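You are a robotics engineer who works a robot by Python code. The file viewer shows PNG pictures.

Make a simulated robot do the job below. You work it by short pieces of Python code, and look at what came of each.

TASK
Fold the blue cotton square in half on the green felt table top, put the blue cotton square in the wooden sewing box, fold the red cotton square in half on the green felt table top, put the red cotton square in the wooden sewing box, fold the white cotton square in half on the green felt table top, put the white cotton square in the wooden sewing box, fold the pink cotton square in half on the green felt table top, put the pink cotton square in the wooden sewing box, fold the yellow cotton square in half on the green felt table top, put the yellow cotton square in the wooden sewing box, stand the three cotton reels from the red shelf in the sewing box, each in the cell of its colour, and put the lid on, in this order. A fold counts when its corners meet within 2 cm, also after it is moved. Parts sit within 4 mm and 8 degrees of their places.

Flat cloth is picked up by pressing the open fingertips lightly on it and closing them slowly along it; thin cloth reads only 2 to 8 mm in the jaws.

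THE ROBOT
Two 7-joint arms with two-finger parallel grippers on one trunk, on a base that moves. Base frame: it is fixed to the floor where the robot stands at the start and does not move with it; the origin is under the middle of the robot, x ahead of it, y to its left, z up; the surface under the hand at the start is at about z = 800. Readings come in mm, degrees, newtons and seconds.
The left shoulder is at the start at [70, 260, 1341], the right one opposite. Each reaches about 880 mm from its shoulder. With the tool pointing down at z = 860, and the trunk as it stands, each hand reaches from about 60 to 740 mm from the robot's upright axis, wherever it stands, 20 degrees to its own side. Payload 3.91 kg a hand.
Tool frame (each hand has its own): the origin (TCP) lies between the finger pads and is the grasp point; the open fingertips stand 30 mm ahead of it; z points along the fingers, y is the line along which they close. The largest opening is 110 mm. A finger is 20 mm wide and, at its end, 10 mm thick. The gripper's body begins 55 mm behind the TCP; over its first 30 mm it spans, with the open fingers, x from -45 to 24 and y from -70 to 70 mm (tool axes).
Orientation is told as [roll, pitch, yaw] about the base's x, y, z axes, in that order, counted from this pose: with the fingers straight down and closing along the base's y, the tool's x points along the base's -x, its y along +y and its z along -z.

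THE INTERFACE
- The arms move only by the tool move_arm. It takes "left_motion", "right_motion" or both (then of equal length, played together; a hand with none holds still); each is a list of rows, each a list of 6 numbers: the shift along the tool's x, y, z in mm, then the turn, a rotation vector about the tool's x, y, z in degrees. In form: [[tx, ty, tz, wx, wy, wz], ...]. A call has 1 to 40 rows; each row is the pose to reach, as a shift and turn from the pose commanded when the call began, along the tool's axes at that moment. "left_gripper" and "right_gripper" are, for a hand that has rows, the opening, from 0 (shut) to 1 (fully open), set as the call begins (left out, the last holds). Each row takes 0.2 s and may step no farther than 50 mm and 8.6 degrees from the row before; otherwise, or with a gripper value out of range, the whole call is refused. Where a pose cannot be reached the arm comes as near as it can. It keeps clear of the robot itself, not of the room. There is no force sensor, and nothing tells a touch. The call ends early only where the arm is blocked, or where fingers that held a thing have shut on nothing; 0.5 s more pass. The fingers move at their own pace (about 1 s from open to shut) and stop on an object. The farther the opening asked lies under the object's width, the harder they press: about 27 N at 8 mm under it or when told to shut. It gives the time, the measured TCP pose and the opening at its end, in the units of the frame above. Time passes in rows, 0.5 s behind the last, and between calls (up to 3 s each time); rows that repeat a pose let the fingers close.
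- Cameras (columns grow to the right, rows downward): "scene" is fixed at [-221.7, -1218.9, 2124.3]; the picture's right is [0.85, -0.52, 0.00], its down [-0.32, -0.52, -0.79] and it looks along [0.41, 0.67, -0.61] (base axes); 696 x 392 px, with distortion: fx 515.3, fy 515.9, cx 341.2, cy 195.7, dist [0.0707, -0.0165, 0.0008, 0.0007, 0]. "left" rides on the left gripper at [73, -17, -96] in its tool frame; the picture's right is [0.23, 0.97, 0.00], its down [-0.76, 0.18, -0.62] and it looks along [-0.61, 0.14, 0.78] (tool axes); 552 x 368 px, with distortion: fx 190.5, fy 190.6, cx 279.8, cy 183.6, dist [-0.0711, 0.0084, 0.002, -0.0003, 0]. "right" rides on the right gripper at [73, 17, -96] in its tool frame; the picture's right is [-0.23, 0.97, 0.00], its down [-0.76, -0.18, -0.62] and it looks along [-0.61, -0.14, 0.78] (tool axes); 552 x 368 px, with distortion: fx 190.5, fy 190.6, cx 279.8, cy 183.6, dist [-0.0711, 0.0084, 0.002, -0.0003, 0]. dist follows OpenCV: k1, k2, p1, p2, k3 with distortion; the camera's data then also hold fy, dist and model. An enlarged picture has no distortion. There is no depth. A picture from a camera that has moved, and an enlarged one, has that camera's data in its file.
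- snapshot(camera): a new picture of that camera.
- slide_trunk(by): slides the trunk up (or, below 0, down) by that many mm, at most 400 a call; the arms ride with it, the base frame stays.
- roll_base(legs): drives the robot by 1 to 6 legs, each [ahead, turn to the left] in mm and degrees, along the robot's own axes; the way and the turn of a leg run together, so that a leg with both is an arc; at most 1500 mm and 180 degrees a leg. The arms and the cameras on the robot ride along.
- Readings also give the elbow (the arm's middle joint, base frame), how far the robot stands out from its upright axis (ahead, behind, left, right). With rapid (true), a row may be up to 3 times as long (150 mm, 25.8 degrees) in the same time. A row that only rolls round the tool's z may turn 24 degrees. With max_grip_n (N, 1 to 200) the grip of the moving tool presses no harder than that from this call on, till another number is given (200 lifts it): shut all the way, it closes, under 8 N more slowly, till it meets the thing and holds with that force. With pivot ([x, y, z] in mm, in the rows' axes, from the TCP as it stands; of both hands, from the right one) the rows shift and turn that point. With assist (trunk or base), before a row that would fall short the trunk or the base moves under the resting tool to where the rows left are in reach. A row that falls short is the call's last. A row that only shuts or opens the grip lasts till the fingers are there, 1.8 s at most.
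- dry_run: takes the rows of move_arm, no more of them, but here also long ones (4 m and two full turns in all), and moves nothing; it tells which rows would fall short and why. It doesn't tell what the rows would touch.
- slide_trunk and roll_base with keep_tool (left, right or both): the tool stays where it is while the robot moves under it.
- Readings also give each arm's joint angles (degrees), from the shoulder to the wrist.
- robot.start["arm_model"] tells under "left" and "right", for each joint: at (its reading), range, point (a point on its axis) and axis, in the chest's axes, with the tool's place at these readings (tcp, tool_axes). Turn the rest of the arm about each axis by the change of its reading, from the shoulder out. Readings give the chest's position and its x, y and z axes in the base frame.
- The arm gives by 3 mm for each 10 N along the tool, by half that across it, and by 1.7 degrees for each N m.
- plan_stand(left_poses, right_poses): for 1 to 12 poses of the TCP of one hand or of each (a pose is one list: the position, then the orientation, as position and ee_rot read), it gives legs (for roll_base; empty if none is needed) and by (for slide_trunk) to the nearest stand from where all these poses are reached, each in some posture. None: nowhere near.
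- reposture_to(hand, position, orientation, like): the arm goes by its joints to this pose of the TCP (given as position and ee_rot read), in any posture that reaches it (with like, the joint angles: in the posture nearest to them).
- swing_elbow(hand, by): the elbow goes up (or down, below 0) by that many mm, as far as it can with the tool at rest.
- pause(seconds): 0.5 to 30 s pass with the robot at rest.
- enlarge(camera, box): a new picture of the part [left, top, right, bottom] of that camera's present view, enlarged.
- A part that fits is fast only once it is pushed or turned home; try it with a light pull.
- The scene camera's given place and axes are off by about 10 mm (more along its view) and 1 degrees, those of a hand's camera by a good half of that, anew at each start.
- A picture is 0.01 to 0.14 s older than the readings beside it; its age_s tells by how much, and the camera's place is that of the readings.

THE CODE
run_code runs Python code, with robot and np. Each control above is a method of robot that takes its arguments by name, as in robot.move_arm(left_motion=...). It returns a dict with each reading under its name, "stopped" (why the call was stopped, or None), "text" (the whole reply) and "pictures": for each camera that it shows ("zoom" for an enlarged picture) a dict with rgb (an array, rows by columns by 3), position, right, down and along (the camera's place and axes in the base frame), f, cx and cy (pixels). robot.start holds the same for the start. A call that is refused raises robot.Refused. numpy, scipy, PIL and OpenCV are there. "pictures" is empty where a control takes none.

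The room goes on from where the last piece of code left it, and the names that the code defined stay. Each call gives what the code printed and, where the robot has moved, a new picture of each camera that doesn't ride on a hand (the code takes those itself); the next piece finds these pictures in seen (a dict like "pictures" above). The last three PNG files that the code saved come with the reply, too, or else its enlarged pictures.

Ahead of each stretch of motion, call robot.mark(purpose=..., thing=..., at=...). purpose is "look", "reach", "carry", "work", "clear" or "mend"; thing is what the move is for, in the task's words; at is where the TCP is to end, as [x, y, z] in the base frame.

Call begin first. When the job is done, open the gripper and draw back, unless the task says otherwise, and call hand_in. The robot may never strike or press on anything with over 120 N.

Request:
begin()

```text
The code runs in /workdir/runs/start0.
t: 0.0
left_position: [540.8, 361.9, 1406.7]
left_ee_rot: [0.1, -0.2, -0.1]
left_opening: 110.0
left_joint angles: [146.9, 21.0, -146.8, 73.7, -83.5, 56.2, 118.2]
left_elbow: [288.0, 380.0, 1628.0]
right_position: [315.4, -27.5, 1484.1]
right_ee_rot: [0.0, 0.1, -0.1]
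right_opening: 110.0
right_joint angles: [161.3, 5.9, -100.6, 99.1, -71.1, 69.5, -171.1]
right_elbow: [197.0, -269.0, 1699.0]
trunk travel left (down, up): [-851.0, 89.0]
robot x, y, heading: [0.6, -1.1, -0.1]
stands out: [590.0, 280.0, 460.0, 330.0]
chest position: [0.2, 0.2, 1341.0]
chest axes: [[1.0, 0.0, -0.0001], [0.0, 1.0, -0.0001], [0.0001, 0.0001, 1.0]]
at 0 s; pictures: scene
```

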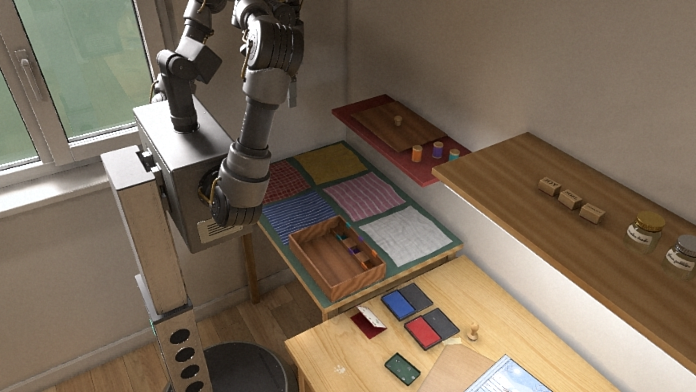

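```python
from PIL import Image
import cv2, json
print(robot.start.keys())
print(robot.start['arm_model'])
def save(p,name,scale=1):
    im=Image.fromarray(p['rgb'])
    if scale!=1: im=im.resize((int(im.width*scale),int(im.height*scale)),Image.LANCZOS)
    im.save(name)
def info(p): return {k:v for k,v in p.items() if k!='rgb'}
L0=robot.snapshot(camera='left')['pictures']['left']
R0=robot.snapshot(camera='right')['pictures']['right']
Z0=robot.enlarge(camera='scene',box=[240,120,480,320])['pictures']['zoom']
print(info(L0),info(R0),info(Z0),Z0['rgb'].shape)
save(L0,'l.png',2);save(R0,'r.png',2);save(Z0,'z.png')
```

```text
dict_keys(['stopped', 'text', 't', 'left_position', 'left_ee_rot', 'left_opening', 'left_joint angles', 'left_elbow', 'right_position', 'right_ee_rot', 'right_opening', 'right_joint angles', 'right_elbow', 'trunk travel left (down, up)', 'robot x, y, heading', 'stands out', 'chest position', 'chest axes', 'pictures', 'arm_model'])
{'left': {'at': [146.93, 21.03, -146.8, 73.66, -83.52, 56.24, 118.23], 'range': [[-66.0, 170.0], [-23.0, 147.0], [-147.0, 147.0], [2.0, 144.0], [-84.0, 84.0], [-115.0, 115.0], [-172.0, 172.0]], 'point': [[69.8, 187.6, 0.1], [69.8, 260.0, 0.1], [127.6, 300.7, 88.9], [287.6, 379.9, 287.1], [509.0, 304.6, 299.0], [539.8, 361.4, 256.1], [539.9, 361.5, 201.1]], 'axis': [[0.0, -1.0, -0.0001], [-0.8381, -0.0001, 0.5456], [-0.5093, -0.3587, -0.7823], [0.2951, 0.7812, -0.5502], [-0.2612, -0.488, -0.8329], [-0.8799, 0.4752, -0.0025], [-0.0034, -0.0012, 1.0]], 'slides': [False, False, False, False, False, False, False], 'tcp': [540.4, 361.6, 66.1], 'tool_axes': [[-1.0, 0.0025, -0.0034], [0.0025, 1.0, 0.0012], [0.0034, 0.0012, -1.0]]}, 'right': {'at': [161.29, 5.87, -100.62, 99.07, -71.11, 69.47, -171.07], 'range': [[-66.0, 170.0], [-23.0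, 147.0], [-147.0, 147.0], [2.0, 144.0], [-84.0, 84.0], [-115.0, 115.0], [-172.0, 172.0]], 'point': [[69.8, -187.9, 0.1], [69.8, -260.3, 0.1], [106.0, -271.9, 107.0], [196.9, -268.7, 357.7], [243.5, -39.3, 360.6], [315.2, -28.1, 333.3], [315.1, -28.0, 278.3]], 'axis': [[0.0, -1.0, -0.0001], [0.9472, 0.0, -0.3207], [0.319, -0.1023, 0.9422], [-0.9249, 0.1834, 0.3331], [0.3476, 0.053, 0.9361], [-0.1537, 0.9881, 0.0011], [-0.0012, 0.0009, -1.0]], 'slides': [False, False, False, False, False, False, False], 'tcp': [314.9, -27.9, 143.3], 'tool_axes': [[-1.0, 0.0016, 0.0012], [0.0016, 1.0, 0.0009], [-0.0012, 0.0009, -1.0]]}}
{'position': array([ 467.8,  343.8, 1502.8]), 'right': array([-2.239e-01,  9.746e-01, -1.000e-04]), 'down': array([0.7596, 0.1745, 0.6266]), 'along': array([ 0.6106,  0.1402, -0.7794]), 'f': 190.5, 'cx': 279.8, 'cy': 183.6, 'fy': 190.6, 'dist': array([-0.0711,  0.0084,  0.002 , -0.0003,  0.    ]), 'model': 'radial', 'age_s': 0.131} {'position': array([ 243. ,  -10.9, 1580.5]), 'right': array([2.297e-01, 9.733e-01, 3.000e-04]), 'down': array([ 0.7616, -0.1799,  0.6227]), 'along': array([ 0.6061, -0.1427, -0.7825]), 'f': 190.5, 'cx': 279.8, 'cy': 183.6, 'fy': 190.6, 'dist': array([-0.0711,  0.0084,  0.002 , -0.0003,  0.    ]), 'model': 'radial', 'age_s': 0.134} {'position': array([ -221.7, -1218.9,  2124.3]), 'right': array([ 0.8517, -0.5241,  0.    ]), 'down': array([-0.3206, -0.5209, -0.7911]), 'along': array([ 0.4146,  0.6738, -0.6116]), 'f': 1007.9, 'cx': 311.7, 'cy': 147.6, 'age_s': 0.12} (390, 696, 3)
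at 0 s; pictures: l.png, r.png, z.png
```

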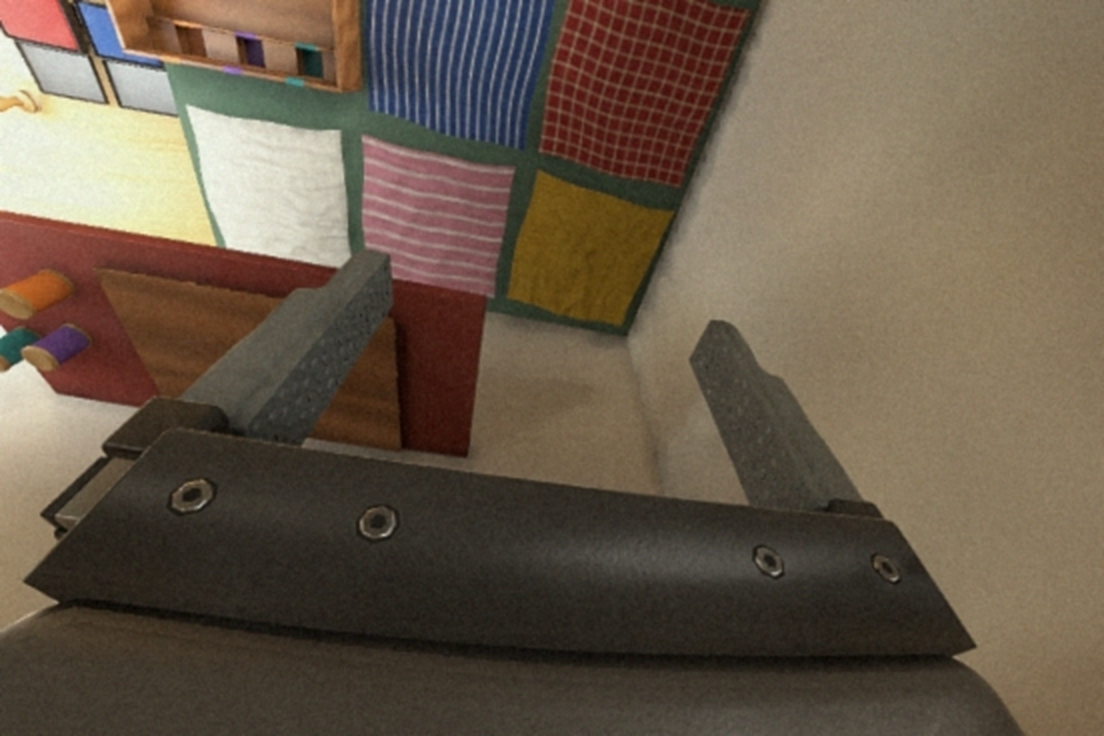

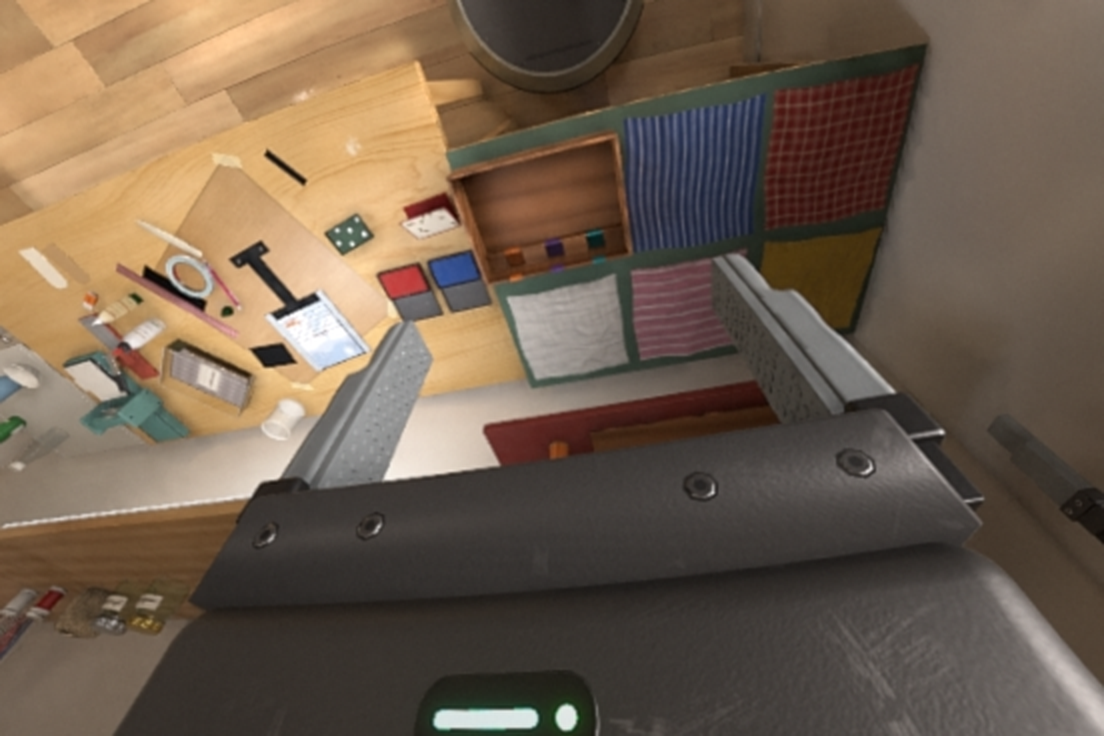

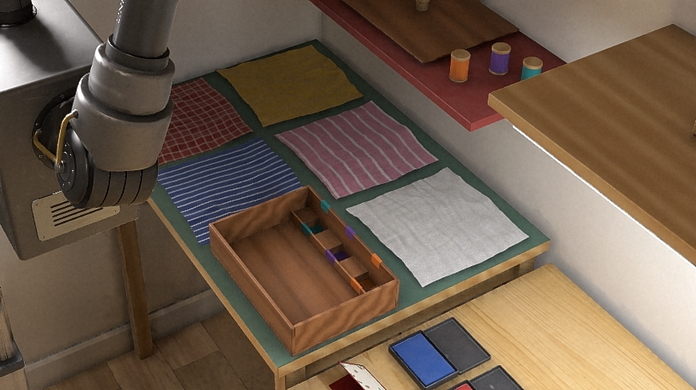

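```python
from scipy.spatial.transform import Rotation as Rot
from scipy.optimize import least_squares
np.set_printoptions(precision=1,suppress=True)
def Kof(p): return np.array([[p['f'],0,p['cx']],[0,p.get('fy',p['f']),p['cy']],[0,0,1.]])
def Rc(p):
    M=np.array([p['right'],p['down'],p['along']],float).T
    u,s,vt=np.linalg.svd(M); return u@vt
def ray(p,u,v):
    d=np.array(p.get('dist',np.zeros(5)),float)
    n=cv2.undistortPointsIter(np.array([[[u,v]]],float),Kof(p),d,None,None,(3,100,1e-9))[0,0]
    r=Rc(p)@np.array([n[0],n[1],1.]); return r/np.linalg.norm(r)
def onz(p,u,v,z):
    r=ray(p,u,v);o=np.array(p['position'],float);return o+r*(z-o[2])/r[2]
def proj(p,X):
    X=np.atleast_2d(np.array(X,float))
    Y=(X-p['position'])@Rc(p)
    d=np.array(p.get('dist',np.zeros(5)),float)
    return cv2.projectPoints(Y,np.zeros(3),np.zeros(3),Kof(p),d)[0][:,0]
def tri(*obs):
    A=np.zeros((3,3));b=np.zeros(3)
    for p,u,v in obs:
        r=ray(p,u,v);M=np.eye(3)-np.outer(r,r);A+=M;b+=M@p['position']
    X=np.linalg.solve(A,b)
    return X,[np.linalg.norm(np.cross(X-p['position'],ray(p,u,v))).round(1) for p,u,v in obs]
def ortho(p,z,x0,x1,y0,y1,s=1.5,grid=50,name=None):
    # up = +x, left=+y
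    xs=np.arange(x1,x0,-1/s);ys=np.arange(y1,y0,-1/s)
    XX,YY=np.meshgrid(xs,ys,indexing='ij')
    P=np.stack([XX.ravel(),YY.ravel(),np.full(XX.size,z)],1)
    Y=(P-p['position'])@Rc(p)
    x=Y[:,0]/Y[:,2];y=Y[:,1]/Y[:,2];r2=x*x+y*y
    k1,k2,p1,p2,k3=p.get('dist',np.zeros(5))
    f=1+k1*r2+k2*r2*r2+k3*r2**3
    xd=x*f+2*p1*x*y+p2*(r2+2*x*x);yd=y*f+p1*(r2+2*y*y)+2*p2*x*y
    u=(xd*p['f']+p['cx']);v=(yd*p.get('fy',p['f'])+p['cy'])
    u[Y[:,2]<=0]=-100
    im=cv2.remap(p['rgb'],u.reshape(XX.shape).astype('f4'),v.reshape(XX.shape).astype('f4'),cv2.INTER_CUBIC)
    if grid:
        ov=im.copy()
        for gx in np.arange(np.ceil(x0/grid)*grid,x1,grid):
            r=int(round((x1-gx)*s));cv2.line(ov,(0,r),(im.shape[1],r),(255,255,0),1)
            cv2.putText(im,str(int(gx)),(0,r-2),0,0.4,(0,255,255),1);cv2.putText(ov,str(int(gx)),(0,r-2),0,0.4,(0,255,255),1)
        for gy in np.arange(np.ceil(y0/grid)*grid,y1,grid):
            c=int(round((y1-gy)*s));cv2.line(ov,(c,0),(c,im.shape[0]),(255,255,0),1)
            cv2.putText(im,str(int(gy)),(c+2,12),0,0.4,(0,255,255),1);cv2.putText(ov,str(int(gy)),(c+2,12),0,0.4,(0,255,255),1)
        im=cv2.addWeighted(im,0.7,ov,0.3,0)
    if name: Image.fromarray(im).save(name)
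    return im
def zoom(cam,box): return robot.enlarge(camera=cam,box=[int(b) for b in box])['pictures']['zoom']
S0=robot.start['pictures']['scene']
ZB=zoom('scene',[280,205,400,305]);ZS=zoom('scene',[325,85,480,190]);RB=zoom('right',[215,55,330,150])
save(ZB,'a.png',1.5);save(ZS,'b.png',1.5);save(RB,'c.png',1.5)
print(ZB['rgb'].shape,ZS['rgb'].shape,RB['rgb'].shape)
```

```text
(390, 696, 3) (390, 696, 3) (372, 552, 3)
at 0 s; pictures: a.png, b.png, c.png
```

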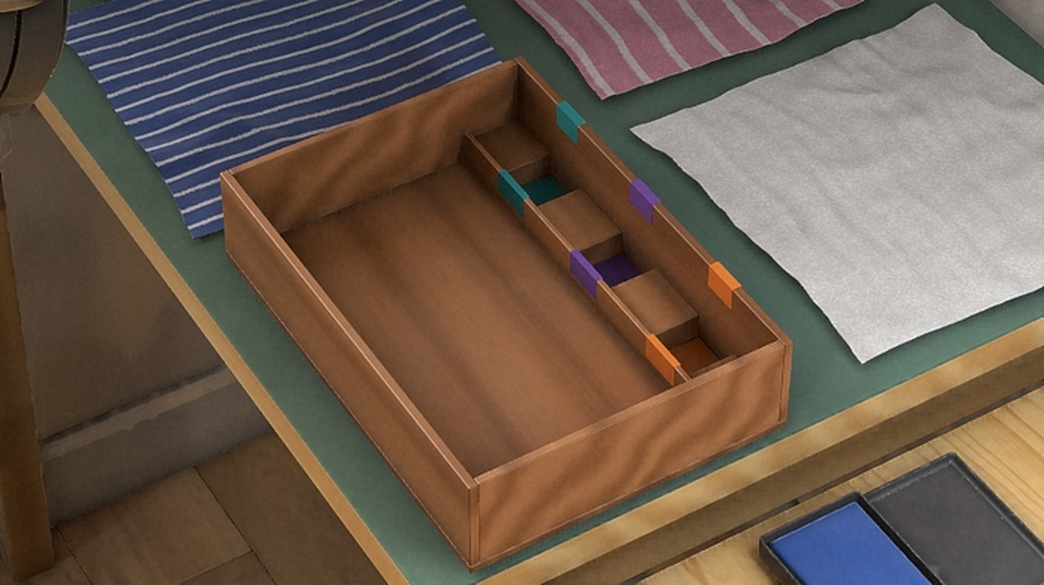

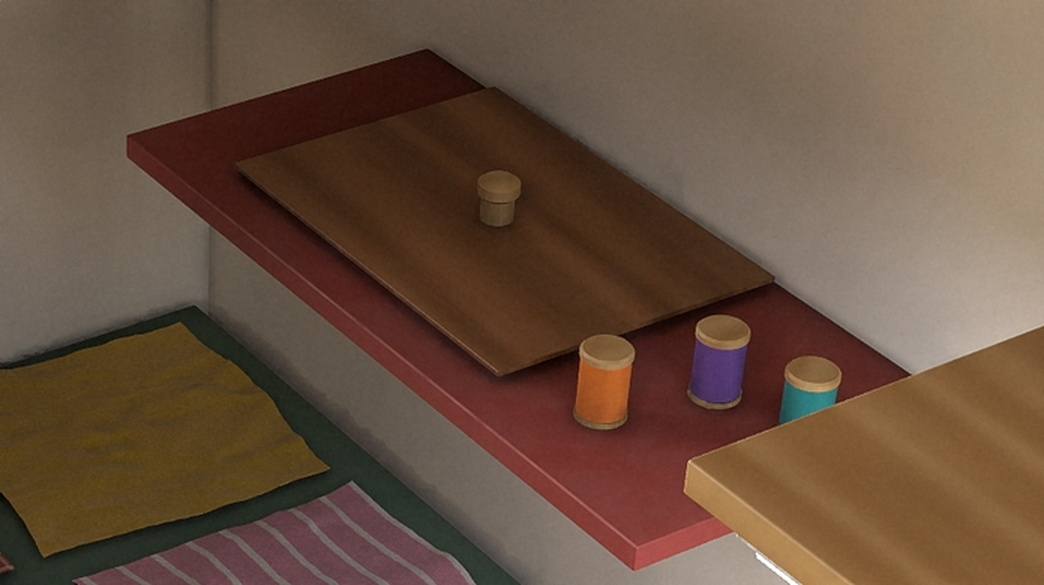

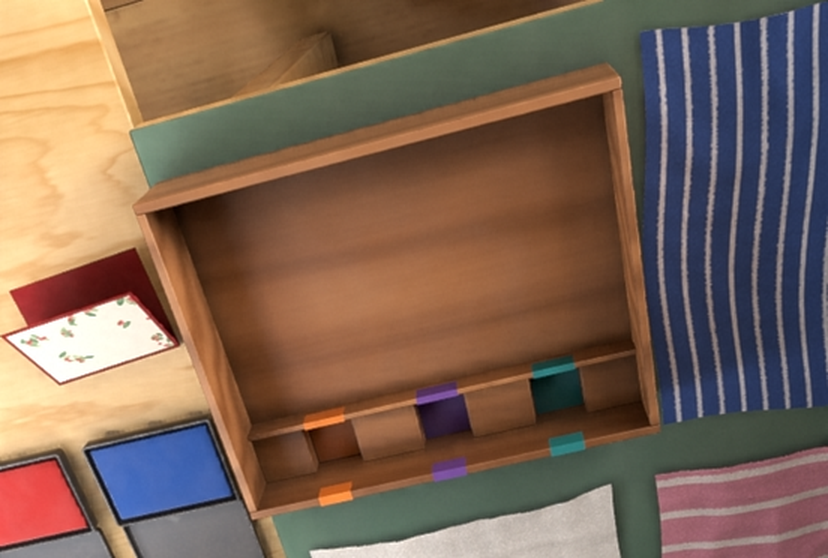

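```python
k=1.5
for n,a,b in [('box top near-left',(222,172),(620,76)),('box top near-right',(473,487),(135,212)),('top far-right',(792,342),(252,517)),('top far-left',(520,57),(659,427)),('white corner',(630,130),(612,485)),('pink corner',(603,98),(655,476)),('blue',(193,239),(641,32))]:
    print(n,tri((ZB,a[0]/k,a[1]/k),(RB,b[0]/k,b[1]/k)))
ortho(R0,800,200,900,-350,650,1.1,name='a.png');ortho(L0,800,200,900,-350,650,1.1,name='b.png');ortho(Z0,800,200,900,-350,650,1.1,name='c.png')
```

```text
box top near-left (array([340.8,  61.2, 876.6]), [np.float64(3.2), np.float64(3.2)])
box top near-right (array([ 343.3, -237.1,  871.5]), [np.float64(2.8), np.float64(2.8)])
top far-right (array([ 555.3, -238.7,  870.8]), [np.float64(4.8), np.float64(4.8)])
top far-left (array([554. ,  60.1, 874.2]), [np.float64(4.5), np.float64(4.5)])
white corner (array([619.6,  26. , 808. ]), [np.float64(3.0), np.float64(3.0)])
pink corner (array([619. ,  59.3, 811.2]), [np.float64(3.7), np.float64(3.7)])
blue (array([328.9,  84.3, 808.2]), [np.float64(1.8), np.float64(1.8)])
at 0 s; pictures: a.png, b.png, c.png
```

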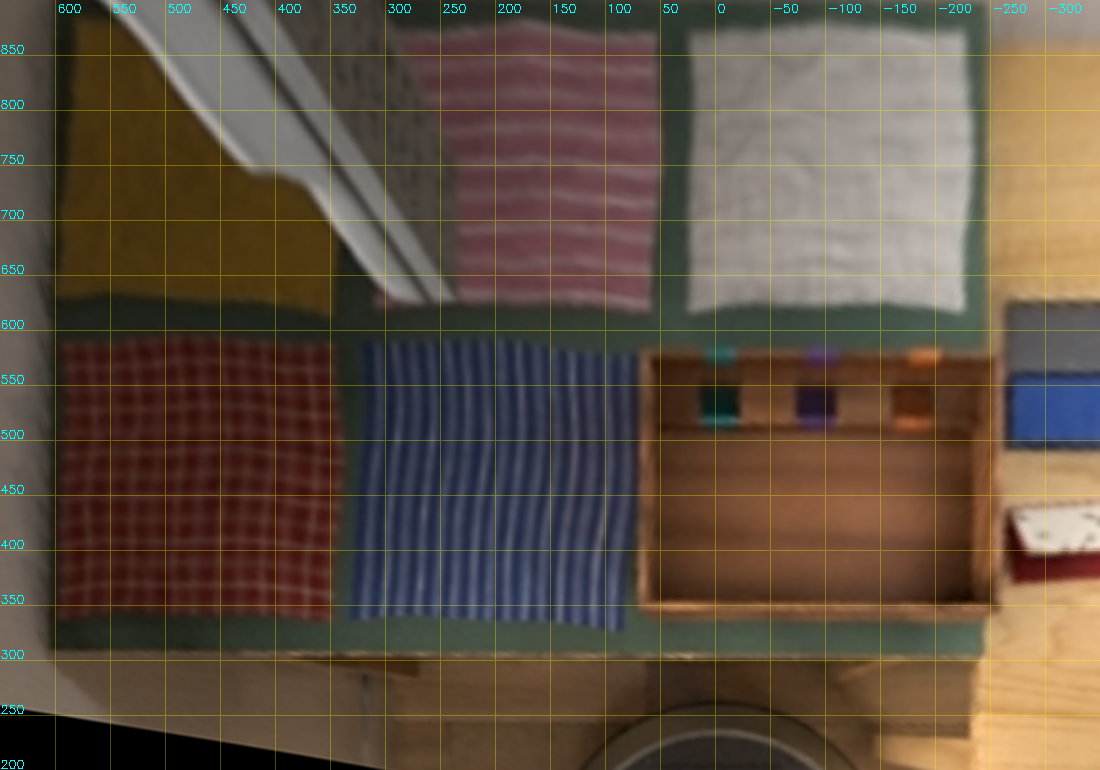

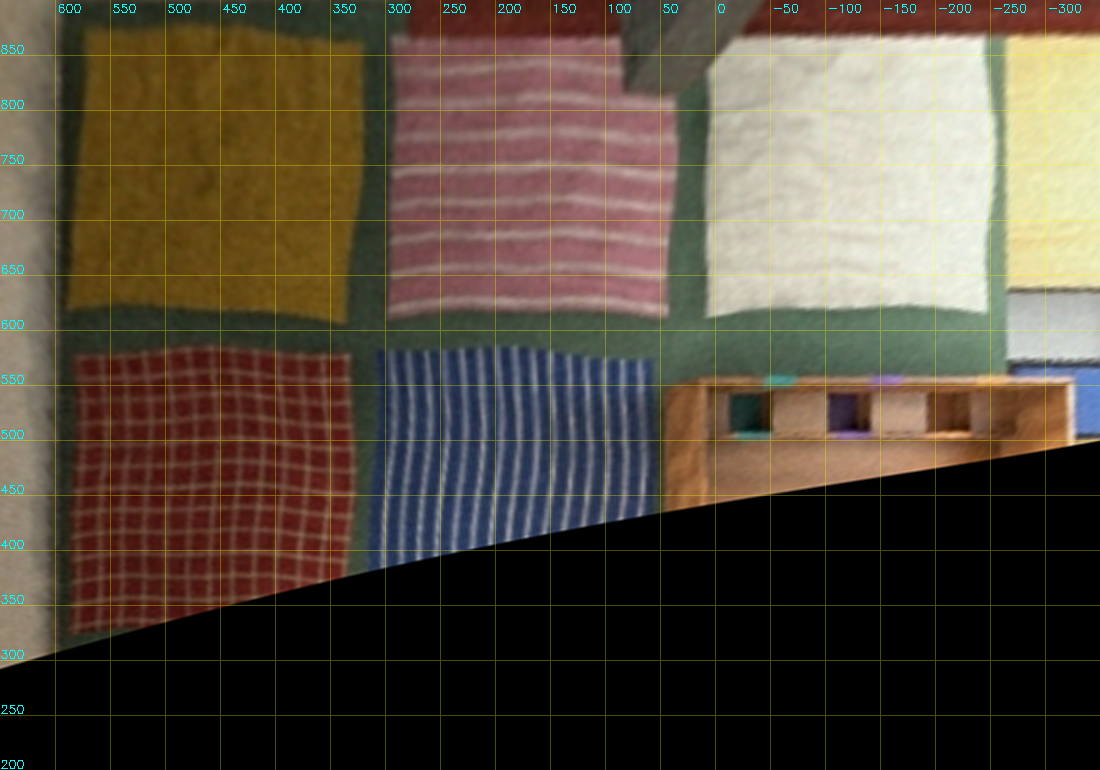

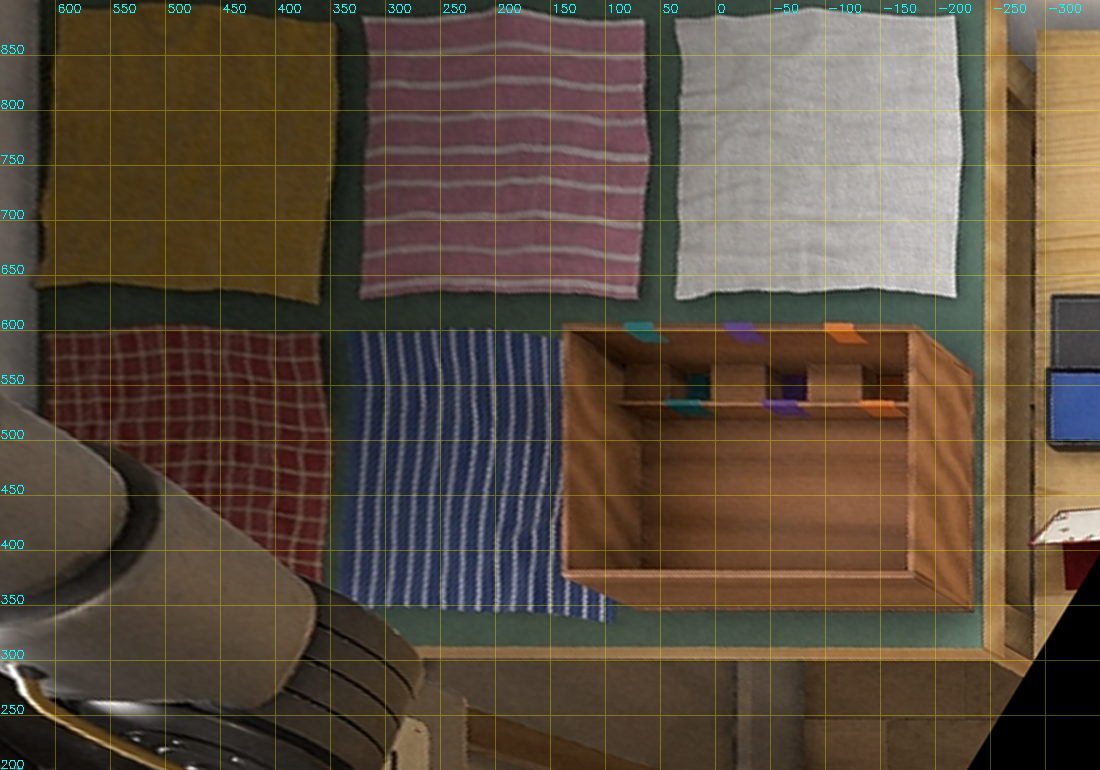

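```python
LS=zoom('left',[0,90,260,250]); save(LS,'a.png',2)
SR=zoom('scene',[60,0,340,390]); save(SR,'b.png',2)
RS=zoom('right',[200,140,440,260]); save(RS,'c.png',2)
print(LS['rgb'].shape,SR['rgb'].shape,RS['rgb'].shape)
```

```text
(372, 552, 3) (390, 696, 3) (372, 552, 3)
at 0 s; pictures: a.png, b.png, c.png
```

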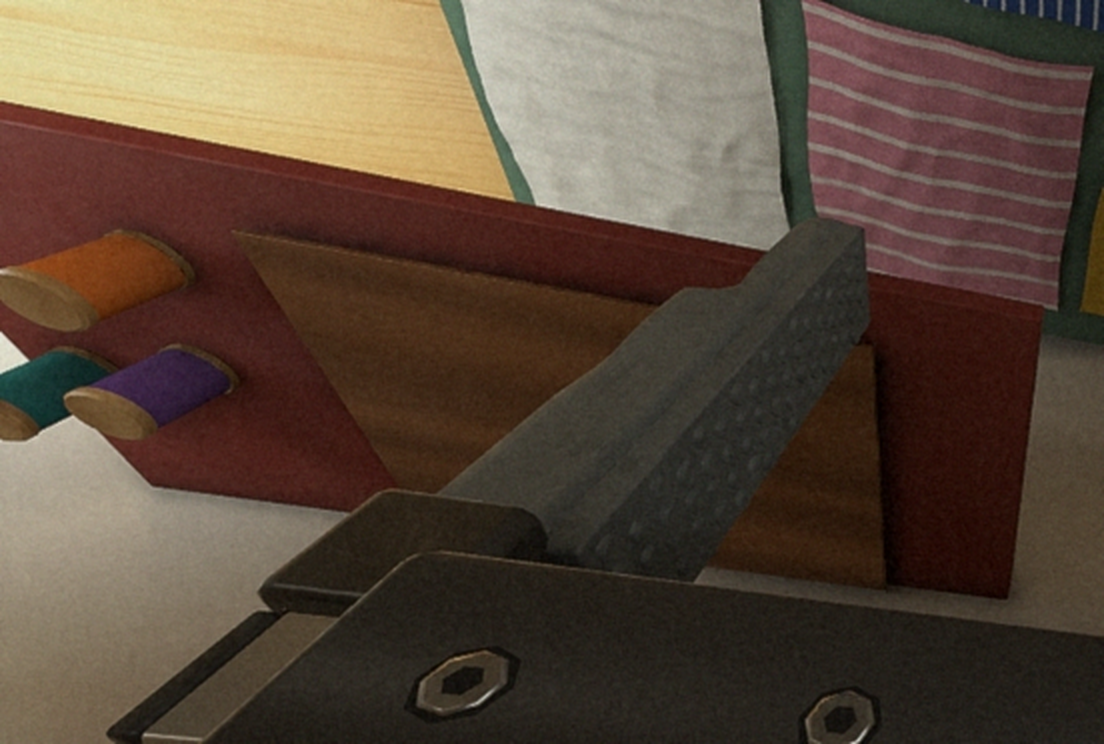

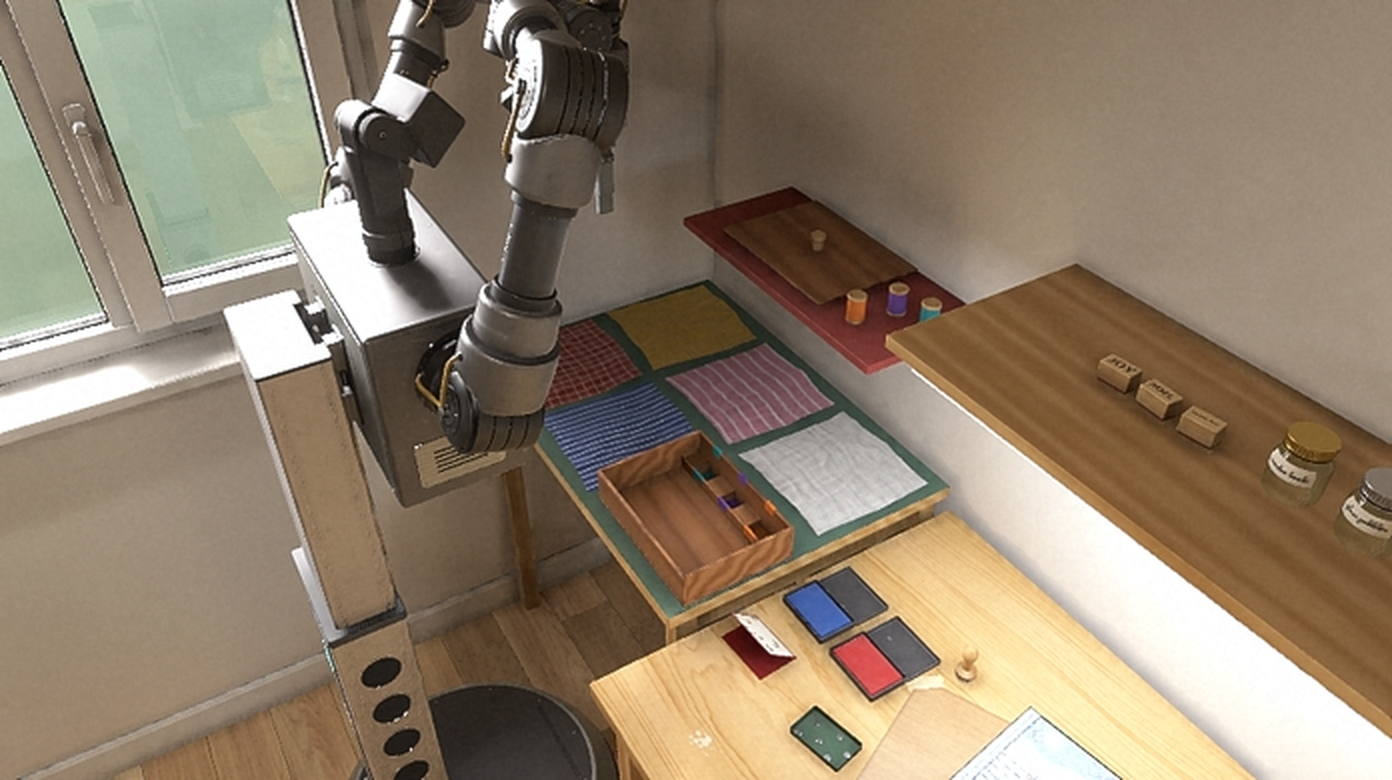

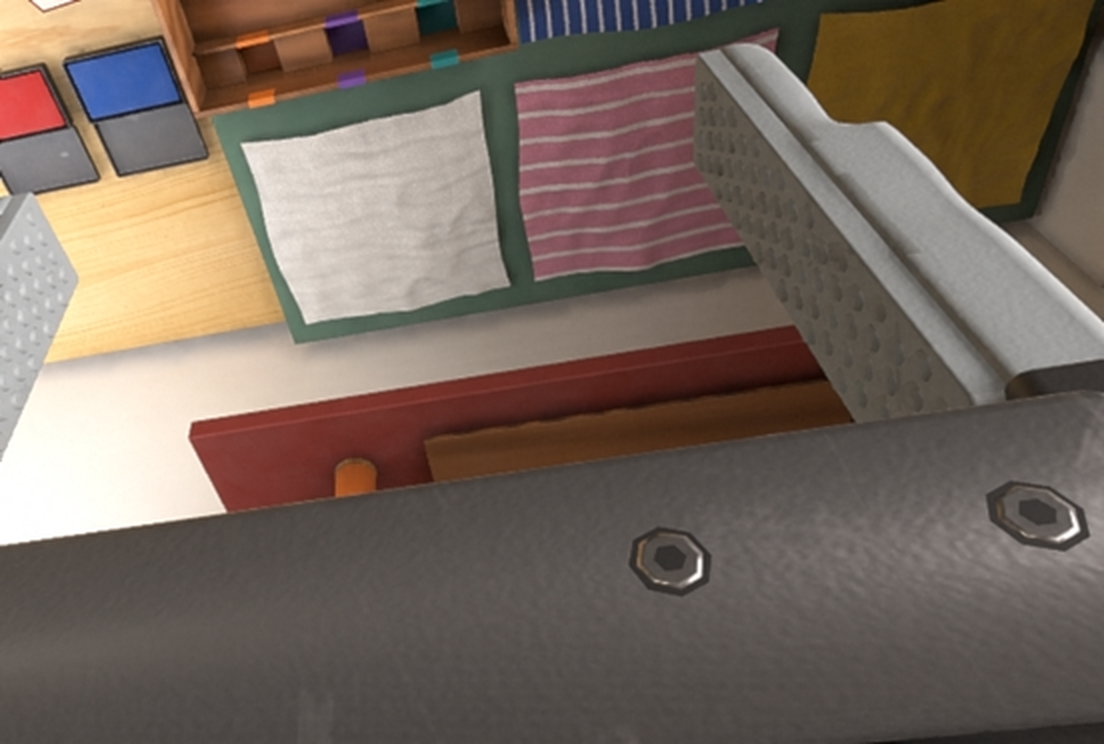

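```python
for p in (S0,Z0,ZB,ZS,SR): p['cam']='scene'
for p in (L0,LS): p['cam']='left'
for p in (R0,RB,RS): p['cam']='right'
CAL={c:np.zeros(6) for c in ('scene','left','right')}
def fix(p,cal=None):
    c=(cal or CAL)[p['cam']]; R=Rc(p); q=dict(p)
    q['position']=np.array(p['position'])+R@c[:3]
    R2=R@Rot.from_rotvec(np.radians(c[3:])).as_matrix()
    q['right'],q['down'],q['along']=R2.T; return q
def o(p,u,v,k): return (p,(u+.5)/k-.5,(v+.5)/k-.5)
PT={
'b_nl':[o(ZB,222,172,1.5),o(RB,620,76,1.5)],
'b_nr':[o(ZB,473,487,1.5),o(RB,135,212,1.5)],
'b_fr':[o(ZB,792,342,1.5),o(RB,252,517,1.5)],
'b_fl':[o(ZB,520,57,1.5),o(RB,659,427,1.5),o(L0,360,90,2)],
'w_nl':[o(ZB,630,130,1.5),o(RB,612,485,1.5),o(L0,341,130,2)],
'w_nr':[o(ZB,863,362,1.5),o(RS,241,143,2),o(L0,187,105,2)],
'w_fl':[o(ZB,934,4,1.5),o(RS,510,286,2)],
'w_fr':[o(Z0,529,236,1),o(RS,305,323,2)],
'p_nr':[o(ZB,603,98,1.5),o(RB,655,476,1.5),o(L0,362,134,2)],
'p_nl':[o(Z0,275,135,1),o(RS,778,29,2),o(LS,1093,67,2)],
'p_fr':[o(Z0,439,160,1),o(RS,535,280,2)],
'y_nr':[o(ZS,45,556,1.5),o(RS,821,14,2),o(L0,539,168,2)],
'y_fr':[o(ZS,331,468,1.5),o(L0,507,297,2)],
'y_fl':[o(ZS,183,322,1.5),o(RS,1021,204,2),o(L0,620,325,2)],
'y_nl':[o(Z0,216,70,1),o(L0,673,211,2)],
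'bl_nr':[o(ZB,193,239,1.5),o(RB,641,32,1.5)],
't_fr':[o(Z0,550,240,1),o(RS,295,343,2)],
't_fl':[o(ZS,194,306,1.5),o(L0,627,335,2),o(RS,1033,217,2)],
's_nr':[o(ZS,636,546,1.5),o(RS,190,438,2)],
's_nl':[o(ZS,127,135,1.5),o(LS,1041,320,2)],
's_fl':[o(ZS,428,49,1.5),o(LS,1008,598,2)],
'l_nr':[o(ZS,498,373,1.5),o(LS,232,232,2),o(RS,424,442,2)],
'l_fl':[o(ZS,492,87,1.5),o(LS,886,588,2)],
'orange':[o(ZS,606,349,1.5),o(LS,40,298,2)],
'purple':[o(ZS,723,328,1.5),o(LS,106,412,2)],
}
GRP={'cloth':['w_nl','w_nr','w_fl','w_fr','p_nr','p_nl','p_fr','y_nr','y_fr','y_fl','y_nl','bl_nr'],'box':['b_nl','b_nr','b_fr','b_fl'],'shelf':['s_nr','s_nl','s_fl'],'tab':['t_fr','t_fl']}
def BA(PT,GRP,extra=None):
    names=list(PT);cams=list(CAL)
    X0=np.array([tri(*[(fix(p),u,v) for p,u,v in PT[n]])[0] for n in names])
    sig={'scene':np.array([7,7,12,.7,.7,.7]),'left':np.array([3.5,3.5,5,.45,.45,.45]),'right':np.array([3.5,3.5,5,.45,.45,.45])}
    def f(x):
        cal={c:x[6*i:6*i+6] for i,c in enumerate(cams)};X=dict(zip(names,x[18:].reshape(-1,3)))
        r=[cal[c]/sig[c] for c in cams];cache={}
        for n in names:
            for p,u,v in PT[n]:
                if id(p) not in cache: cache[id(p)]=fix(p,cal)
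                r.append((proj(cache[id(p)],X[n])[0]-[u,v])/0.8)
        for g,ns in GRP.items():
            z=np.array([X[n][2] for n in ns]);r.append((z-z.mean())/1.0)
        if extra: r.append(extra(cal,X))
        return np.concatenate(r)
    s=least_squares(f,np.concatenate([CAL[c] for c in cams]+[X0.ravel()]),loss='soft_l1',x_scale='jac')
    for i,c in enumerate(cams): CAL[c]=s.x[6*i:6*i+6]
    print('cost',s.cost,len(s.fun),{c:list(CAL[c].round(2)) for c in cams})
    return dict(zip(names,s.x[18:].reshape(-1,3)))
X=BA(PT,GRP)
for n in X: print(n,X[n])
sr=fix(SR)
zt=np.mean([X[n][2] for n in GRP['cloth']])
print('floor: wall base',onz(sr,300/2,672/2,0),onz(sr,590/2,562/2,0),'leg',onz(sr,530/2,606/2,0))
print('wood shelf if back x=915', [ (z,onz(sr,1075/2,264/2,z),onz(sr,886/2,336/2,z)) for z in (1300,1350,1400)])
print('desk',[(z,onz(sr,591/2,683/2,z),onz(sr,947/2,510/2,z)) for z in (720,750,770)])
```

```text
cost 26.08771674781722 157 {'scene': [np.float64(-1.28), np.float64(1.3), np.float64(5.19), np.float64(-0.15), np.float64(-0.13), np.float64(-0.09)], 'left': [np.float64(0.82), np.float64(-0.99), np.float64(4.45), np.float64(-0.32), np.float64(0.05), np.float64(0.21)], 'right': [np.float64(-1.1), np.float64(2.03), np.float64(-4.44), np.float64(0.02), np.float64(-0.23), np.float64(-0.42)]}
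b_nl [335.7  57.  874.6]
b_nr [ 338.2 -242.7  874.4]
b_fr [ 549.6 -243.4  874.4]
b_fl [548.4  56.1 874.1]
w_nl [612.8  21.  809.4]
w_nr [ 616.8 -228.5  809.4]
w_fl [862.3  21.6 809.5]
w_fr [ 866.9 -227.9  809.6]
p_nr [613.3  55.1 810.4]
p_nl [614.2 303.2 809.2]
p_fr [862.9  49.9 809.2]
y_nr [608.1 341.  809.5]
y_fr [859.4 324.7 809.5]
y_fl [873.2 572.4 809.4]
y_nl [620.8 590.9 809.7]
bl_nr [323.4  78.7 808.8]
t_fr [ 899.6 -251.6  803.9]
t_fl [898.8 595.3 804.2]
s_nr [ 671.  -243.3 1163.2]
s_nl [ 670.9  315.5 1163.3]
s_fl [ 923.9  314.7 1162.6]
l_nr [ 700.6  -72.8 1174.7]
l_fl [ 916.   226.6 1173.3]
orange [ 731.8 -131.4 1212. ]
purple [ 803.9 -150.1 1212.4]
floor: wall base [-235.1  667.9    0. ] [538.  622.2   0. ] leg [334.1 565.    0. ]
wood shelf if back x=915 [(1300, array([ 976.5, -341.9, 1300. ]), array([ 608.3, -341.4, 1300. ])), (1350, array([ 903.5, -395.2, 1350. ]), array([ 557.7, -394.6, 1350. ])), (1400, array([ 830.5, -448.5, 1400. ]), array([ 507.1, -447.9, 1400. ]))]
desk [(720, array([ 164. , -238.1,  720. ]), array([ 922.2, -238. ,  720. ])), (750, array([ 155.8, -259.1,  750. ]), array([ 897.7, -258.9,  750. ])), (770, array([ 150.3, -273. ,  770. ]), array([ 881.3, -272.9,  770. ]))]
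at 0 s; pictures: none, as the robot has not moved
```

```python
AM=robot.start['arm_model']
R00=np.diag([-1.,1,-1])
def Rof(rpy): return Rot.from_euler('xyz',rpy,degrees=True).as_matrix()@R00
def rpyof(R): return Rot.from_matrix(R@R00.T).as_euler('xyz',degrees=True)
def rod(a,t):
    K=np.array([[0,-a[2],a[1]],[a[2],0,-a[0]],[-a[1],a[0],0]]);return np.eye(3)+np.sin(t)*K+(1-np.cos(t))*K@K
MOD={h:dict(at=np.array(AM[h]['at']),rng=np.array(AM[h]['range']),pt=np.array(AM[h]['point']),ax=np.array([np.array(a)/np.linalg.norm(a) for a in AM[h]['axis']]),tcp=np.array(AM[h]['tcp']),R=np.array(AM[h]['tool_axes']).T) for h in AM}
def fk(h,q):
    m=MOD[h];R=np.eye(3);t=np.zeros(3);P=[];A=[]
    for i in range(7):
        P.append(R@m['pt'][i]+t);A.append(R@m['ax'][i])
        Ri=rod(m['ax'][i],np.radians(q[i]-m['at'][i]));t=t+R@(m['pt'][i]-Ri@m['pt'][i]);R=R@Ri
    return R@m['tcp']+t,R@m['R'],np.array(P),np.array(A)
def ik(h,p,R,q0,it=60):
    q=np.array(q0,float);rg=MOD[h]['rng']
    for _ in range(it):
        t,Rt,P,A=fk(h,q)
        e=np.r_[(p-t)/300,Rot.from_matrix(R@Rt.T).as_rotvec()]
        if np.linalg.norm(e)<2e-3: return q,True
        J=np.vstack([np.cross(A,t-P).T/300,A.T])
        for _2 in range(2):
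            dq=J.T@np.linalg.solve(J@J.T+1e-3*np.eye(6),e)
            bad=((q<=rg[:,0]+2.01)&(dq<0))|((q>=rg[:,1]-2.01)&(dq>0))
            if not bad.any():break
            J[:,bad]=0
        dq*=min(1,0.5/np.abs(dq).max())
        q=np.clip(q+np.degrees(dq),rg[:,0]+2,rg[:,1]-2)
    return q,False
def stand(x,y,hd,z): return (np.array([x,y,z],float),Rot.from_euler('z',hd,degrees=True).as_matrix())
rng=np.random.default_rng(0)
def sols(h,p,rpy,st,n=25):
    c,Rs=st;out=[];rg=MOD[h]['rng']
    for i in range(n):
        q,ok=ik(h,Rs.T@(np.array(p)-c),Rs.T@Rof(rpy),rng.uniform(rg[:,0],rg[:,1]))
        if ok:
            P=fk(h,q)[2]@Rs.T+c; out.append((q,P))
    return sorted(out,key=lambda s:s[1][3][2])
print(fk('left',np.zeros(7))[2],fk('left',np.zeros(7))[:2]);print(fk('right',np.zeros(7))[2],fk('right',np.zeros(7))[:2])
st=stand(0,0,0,1200)
for h,p,r in [('left',[345,295,835],[0,0,90]),('left',[345,295,835],[0,0,-90]),('right',[345,115,835],[0,0,90]),('right',[345,115,835],[0,0,-90]),('right',[580,115,835],[0,0,90]),('right',[345,370,835],[0,0,90]),('left',[345,550,835],[0,0,90])]:
    s=sols(h,p,r,st);print(h,p,r,len(s))
    for q,P in s[::max(1,len(s)//5)]: print('   ',q.round(0),P[3].round(0))
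print(robot.dry_run(left_motion=[[150,-60,400,0,0,0]])['text'])
```

```text
[[  69.8  187.6    0.1]
 [  69.8  260.     0.1]
 [  69.8  260.  -113.4]
 [ 100.8  260.  -378.3]
 [  69.8  260.  -610.4]
 [  69.8  260.1 -688. ]
 [  69.8  260.  -743. ]] (array([  69.8,  259.9, -878. ]), array([[-1.,  0., -0.],
       [ 0.,  1.,  0.],
       [ 0.,  0., -1.]]))
[[  69.8 -187.9    0.1]
 [  69.8 -260.3    0.1]
 [  69.8 -260.3 -113.4]
 [ 100.8 -260.2 -378.3]
 [  69.7 -260.1 -610.3]
 [  69.8 -260.1 -687.8]
 [  69.8 -260.2 -742.8]] (array([  69.8, -260.2, -877.8]), array([[-1., -0.,  0.],
       [-0.,  1.,  0.],
       [-0.,  0., -1.]]))
left [345, 295, 835] [0, 0, 90] 8
    [  78.   49. -100.  135.  -82.  -19.  -94.] [ 335.  525. 1139.]
    [  78.   49. -100.  135.  -82.  -19.  -94.] [ 335.  524. 1140.]
    [  82.   48. -106.  135.  -78.  -19.  -94.] [ 341.  522. 1154.]
    [  92.   45. -121.  135.  -67.  -20.  -94.] [ 355.  510. 1193.]
    [104. -21. 143. 135.  44. -20. -99.] [ 425.  143. 1264.]
    [105. -20. 144. 135.  43. -20. -99.] [ 426.  147. 1267.]
    [105. -20. 144. 135.  42. -20. -99.] [ 426.  149. 1269.]
    [105. -19. 145. 135.  42. -20. -99.] [ 427.  151. 1270.]
left [345, 295, 835] [0, 0, -90] 12
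    [  80.   49. -103.  135.  -80.  -19.   86.] [ 338.  524. 1147.]
    [  83.   48. -107.  135.  -77.  -19.   86.] [ 341.  522. 1156.]
    [  93.   45. -122.  135.  -66.  -20.   86.] [ 356.  509. 1197.]
    [104. -21. 142. 135.  45. -20.  81.] [ 425.  142. 1263.]
    [104. -21. 143. 135.  44. -20.  81.] [ 426.  144. 1264.]
    [105. -19. 145. 135.  42. -20.  81.] [ 427.  151. 1271.]
right [345, 115, 835] [0, 0, 90] 3
    [  87.  -21. -109.   92.  -72.   -3.  113.] [ 412.  -97. 1174.]
    [  87.  -21. -109.   92.  -72.   -3.  113.] [ 412.  -97. 1174.]
    [  87.  -21. -109.   92.  -72.   -3.  113.] [ 412.  -97. 1174.]
right [345, 115, 835] [0, 0, -90] 6
    [  87.  -21. -109.   92.  -73.   -3.  -67.] [ 412.  -97. 1174.]
    [  87.  -21. -109.   92.  -72.   -3.  -67.] [ 412.  -97. 1174.]
    [  87.  -21. -109.   92.  -72.   -3.  -67.] [ 412.  -97. 1174.]
    [  87.  -21. -109.   92.  -72.   -3.  -67.] [ 412.  -97. 1175.]
    [  87.  -21. -109.   92.  -72.   -3.  -67.] [ 412.  -97. 1175.]
    [  88.  -21. -109.   92.  -72.   -3.  -67.] [ 412.  -97. 1175.]
right [580, 115, 835] [0, 0, 90] 0
right [345, 370, 835] [0, 0, 90] 0
left [345, 550, 835] [0, 0, 90] 11
    [  28.   80.  -39.  108.  -82.  -11. -158.] [ 129.  630. 1139.]
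    [  29.   81.  -41.  108.  -82.  -11. -157.] [ 130.  630. 1141.]
    [  46.   83.  -62.  109.  -77.  -10. -157.] [ 134.  632. 1158.]
    [ 112.   81. -139.  110.  -63.   -6. -154.] [ 153.  630. 1209.]
    [ -49.  109.    9.  111.  -47.   -2. -149.] [ 188.  615. 1263.]
    [ -59.  144.  -29.  113.    9.    2. -134.] [ 339.  494. 1331.]
every row is in reach
at 0 s; pictures: scene
```

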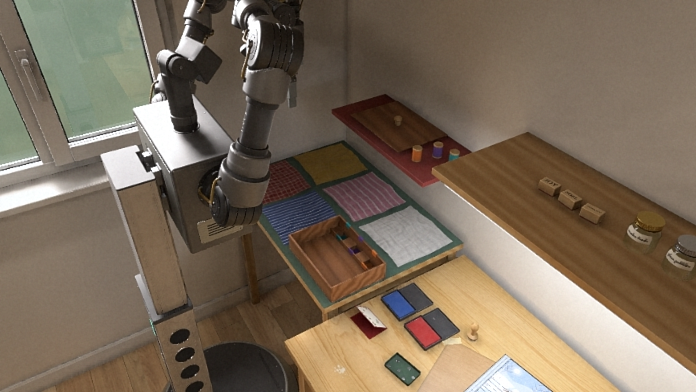

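```python
print(fk('left',np.zeros(7))[3]);print(fk('right',np.zeros(7))[3])
def show(h,p,r,st,n=40):
    s=sols(h,p,r,st,n);print(h,p,r,len(s))
    last=None
    for q,P in s:
        if last is None or np.linalg.norm(P[3]-last)>45:
            print('   ',q.round(0),'elb',P[3].round(0),'j5',P[4].round(0));last=P[3]
import time;t0=time.time()
for st_ in [(0,0,20,1341),(0,0,20,1230),(100,100,20,1300)]:
    print('=====',st_);st=stand(*st_)
    for h,p,r in [('left',[455,285,835],[0,0,90]),('right',[455,120,835],[0,0,90]),('left',[420,0,880],[0,0,90]),('left',[460,545,835],[0,0,90]),('right',[460,380,835],[0,0,90])]:
        show(h,p,r,st)
print(time.time()-t0)
```

```text
[[ 0. -1. -0.]
 [ 1. -0.  0.]
 [-0. -0.  1.]
 [-0. -1. -0.]
 [ 1. -0. -0.]
 [-0. -1. -0.]
 [ 0. -0.  1.]]
[[ 0. -1. -0.]
 [-1. -0. -0.]
 [ 0.  0. -1.]
 [ 0. -1. -0.]
 [-1. -0.  0.]
 [ 0. -1. -0.]
 [ 0.  0. -1.]]
===== (0, 0, 20, 1341)
left [455, 285, 835] [0, 0, 90] 14
    [  21.   -7.  -15.   78.   -7. -100.   93.] elb [ 145.  273. 1001.] j5 [ 379.  289. 1011.]
    [  28.  -11.    4.   66.  -74. -102.  145.] elb [ 189.  274. 1026.] j5 [ 411.  347. 1009.]
    [  57.   11.  -76.   63.  -80.  -32. -155.] elb [ 264.  415. 1141.] j5 [ 473.  322. 1091.]
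    [  70.   10. -106.   69.  -65.  -11. -141.] elb [ 296.  422. 1204.] j5 [ 465.  297. 1101.]
    [  86.   -1. -145.   76.  -35.    7. -117.] elb [ 337.  375. 1286.] j5 [ 446.  281. 1102.]
right [455, 120, 835] [0, 0, 90] 13
    [  15.  -11.  -19.   83.  -24. -103.  -25.] elb [ 245. -101.  993.] j5 [ 423.   52. 1008.]
    [  28.   -7.  -55.   71.   82. -109.  -99.] elb [ 308.  -90. 1019.] j5 [ 382.  131. 1000.]
    [ 60.   5. -89.  72. -78. -28.  84.] elb [ 463. -109. 1149.] j5 [ 492.  116. 1093.]
    [  68.    3. -106.   75.  -68.  -17.   92.] elb [ 480.  -95. 1192.] j5 [ 478.  120. 1099.]
    [  86.   -9. -145.   82.  -36.    2.  115.] elb [ 473.  -20. 1290.] j5 [ 452.  119. 1102.]
left [420, 0, 880] [0, 0, 90] 0
left [460, 545, 835] [0, 0, 90] 20
    [ 36.   5.   7.  54.   9. -91.  53.] elb [ 194.  387. 1053.] j5 [ 398.  498. 1024.]
    [ 47.  -2.  16.  37.  60. -75.   1.] elb [ 257.  368. 1105.] j5 [ 459.  470. 1045.]
    [ 60.  20. -53.  24. -70. -32. 149.] elb [ 244.  479. 1173.] j5 [ 438.  580. 1091.]
    [ 66.  -3.  87.  27.  69. -12. -41.] elb [ 298.  400. 1189.] j5 [ 470.  533. 1101.]
    [  74.   21. -121.   42.  -53.   15. -170.] elb [ 262.  491. 1226.] j5 [ 456.  525. 1100.]
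    [ 80.   0. 145.  49.  38.  24. -86.] elb [ 316.  412. 1251.] j5 [ 429.  547. 1096.]
    [  80.   19. -145.   50.  -35.   25. -151.] elb [ 275.  487. 1254.] j5 [ 444.  516. 1095.]
right [460, 380, 835] [0, 0, 90] 0
===== (0, 0, 20, 1230)
left [455, 285, 835] [0, 0, 90] 7
    [  76.   14.  -93.   83.  -82.  -12. -132.] elb [ 297.  452. 1140.] j5 [ 467.  296. 1101.]
    [ 100.    3. -139.   91.  -41.    9. -113.] elb [ 331.  398. 1270.] j5 [ 444.  280. 1102.]
right [455, 120, 835] [0, 0, 90] 6
    [ 77.   6. -97.  90. -81. -13. 104.] elb [ 505. -105. 1141.] j5 [ 472.  124. 1101.]
    [  88.    3. -116.   93.  -64.   -3.  110.] elb [ 508.  -84. 1204.] j5 [ 459.  122. 1102.]
    [ 104.  -10. -145.   97.  -32.    7.  124.] elb [ 469.  -18. 1293.] j5 [ 447.  114. 1102.]
left [420, 0, 880] [0, 0, 90] 0
left [460, 545, 835] [0, 0, 90] 13
    [  37.    6.    6.   72.    5. -110.   57.] elb [197. 397. 949.] j5 [399. 505. 999.]
    [ 79. -12.  96.  55.  77.  -4. -63.] elb [ 339.  352. 1155.] j5 [ 465.  542. 1102.]
    [  83.   30. -107.   59.  -69.    6. -169.] elb [ 238.  539. 1181.] j5 [ 458.  537. 1102.]
    [  94.   26. -136.   66.  -49.   20. -154.] elb [ 256.  526. 1230.] j5 [ 449.  521. 1098.]
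right [460, 380, 835] [0, 0, 90] 0
===== (100, 100, 20, 1300)
left [455, 285, 835] [0, 0, 90] 5
    [  68.    8. -101.   98.  -79.  -24. -110.] elb [ 397.  506. 1150.] j5 [ 485.  296. 1096.]
    [  79.    3. -120.  100.  -62.  -16. -104.] elb [ 426.  488. 1214.] j5 [ 475.  290. 1100.]
    [  89.   -4. -136.  102.  -45.  -10.  -97.] elb [ 446.  449. 1268.] j5 [ 468.  287. 1101.]
right [455, 120, 835] [0, 0, 90] 8
    [  68.   13. -107.  114.  -78.  -29.  120.] elb [ 598.  -59. 1151.] j5 [ 487.  139. 1093.]
    [  83.    5. -130.  115.  -54.  -23.  125.] elb [ 609.   -2. 1233.] j5 [ 480.  138. 1096.]
    [  89.   -1. -141.  116.  -42.  -21.  129.] elb [ 599.   36. 1269.] j5 [ 477.  137. 1097.]
left [420, 0, 880] [0, 0, 90] 0
left [460, 545, 835] [0, 0, 90] 14
    [  14.    4.   -1.   97.   11. -112.   60.] elb [183. 434. 941.] j5 [398. 509. 996.]
    [  16.   -6.   19.   96.  -29. -113.   80.] elb [213. 387. 946.] j5 [389. 533. 995.]
    [  60.   39.  -80.   89.  -80.  -23. -154.] elb [ 262.  661. 1146.] j5 [ 473.  572. 1097.]
    [  89.   30. -136.   95.  -44.   -4. -137.] elb [ 334.  646. 1271.] j5 [ 464.  549. 1102.]
    [ 89. -21. 136.  95.  44.  -4. -93.] elb [ 455.  384. 1272.] j5 [ 466.  545. 1102.]
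    [  93.   26. -145.   96.  -36.   -2. -133.] elb [ 351.  631. 1291.] j5 [ 462.  547. 1103.]
    [ 93. -17. 145.  96.  36.  -2. -97.] elb [ 454.  408. 1292.] j5 [ 463.  545. 1103.]
right [460, 380, 835] [0, 0, 90] 0
6.921231985092163
at 0 s; pictures: none, as the robot has not moved
```

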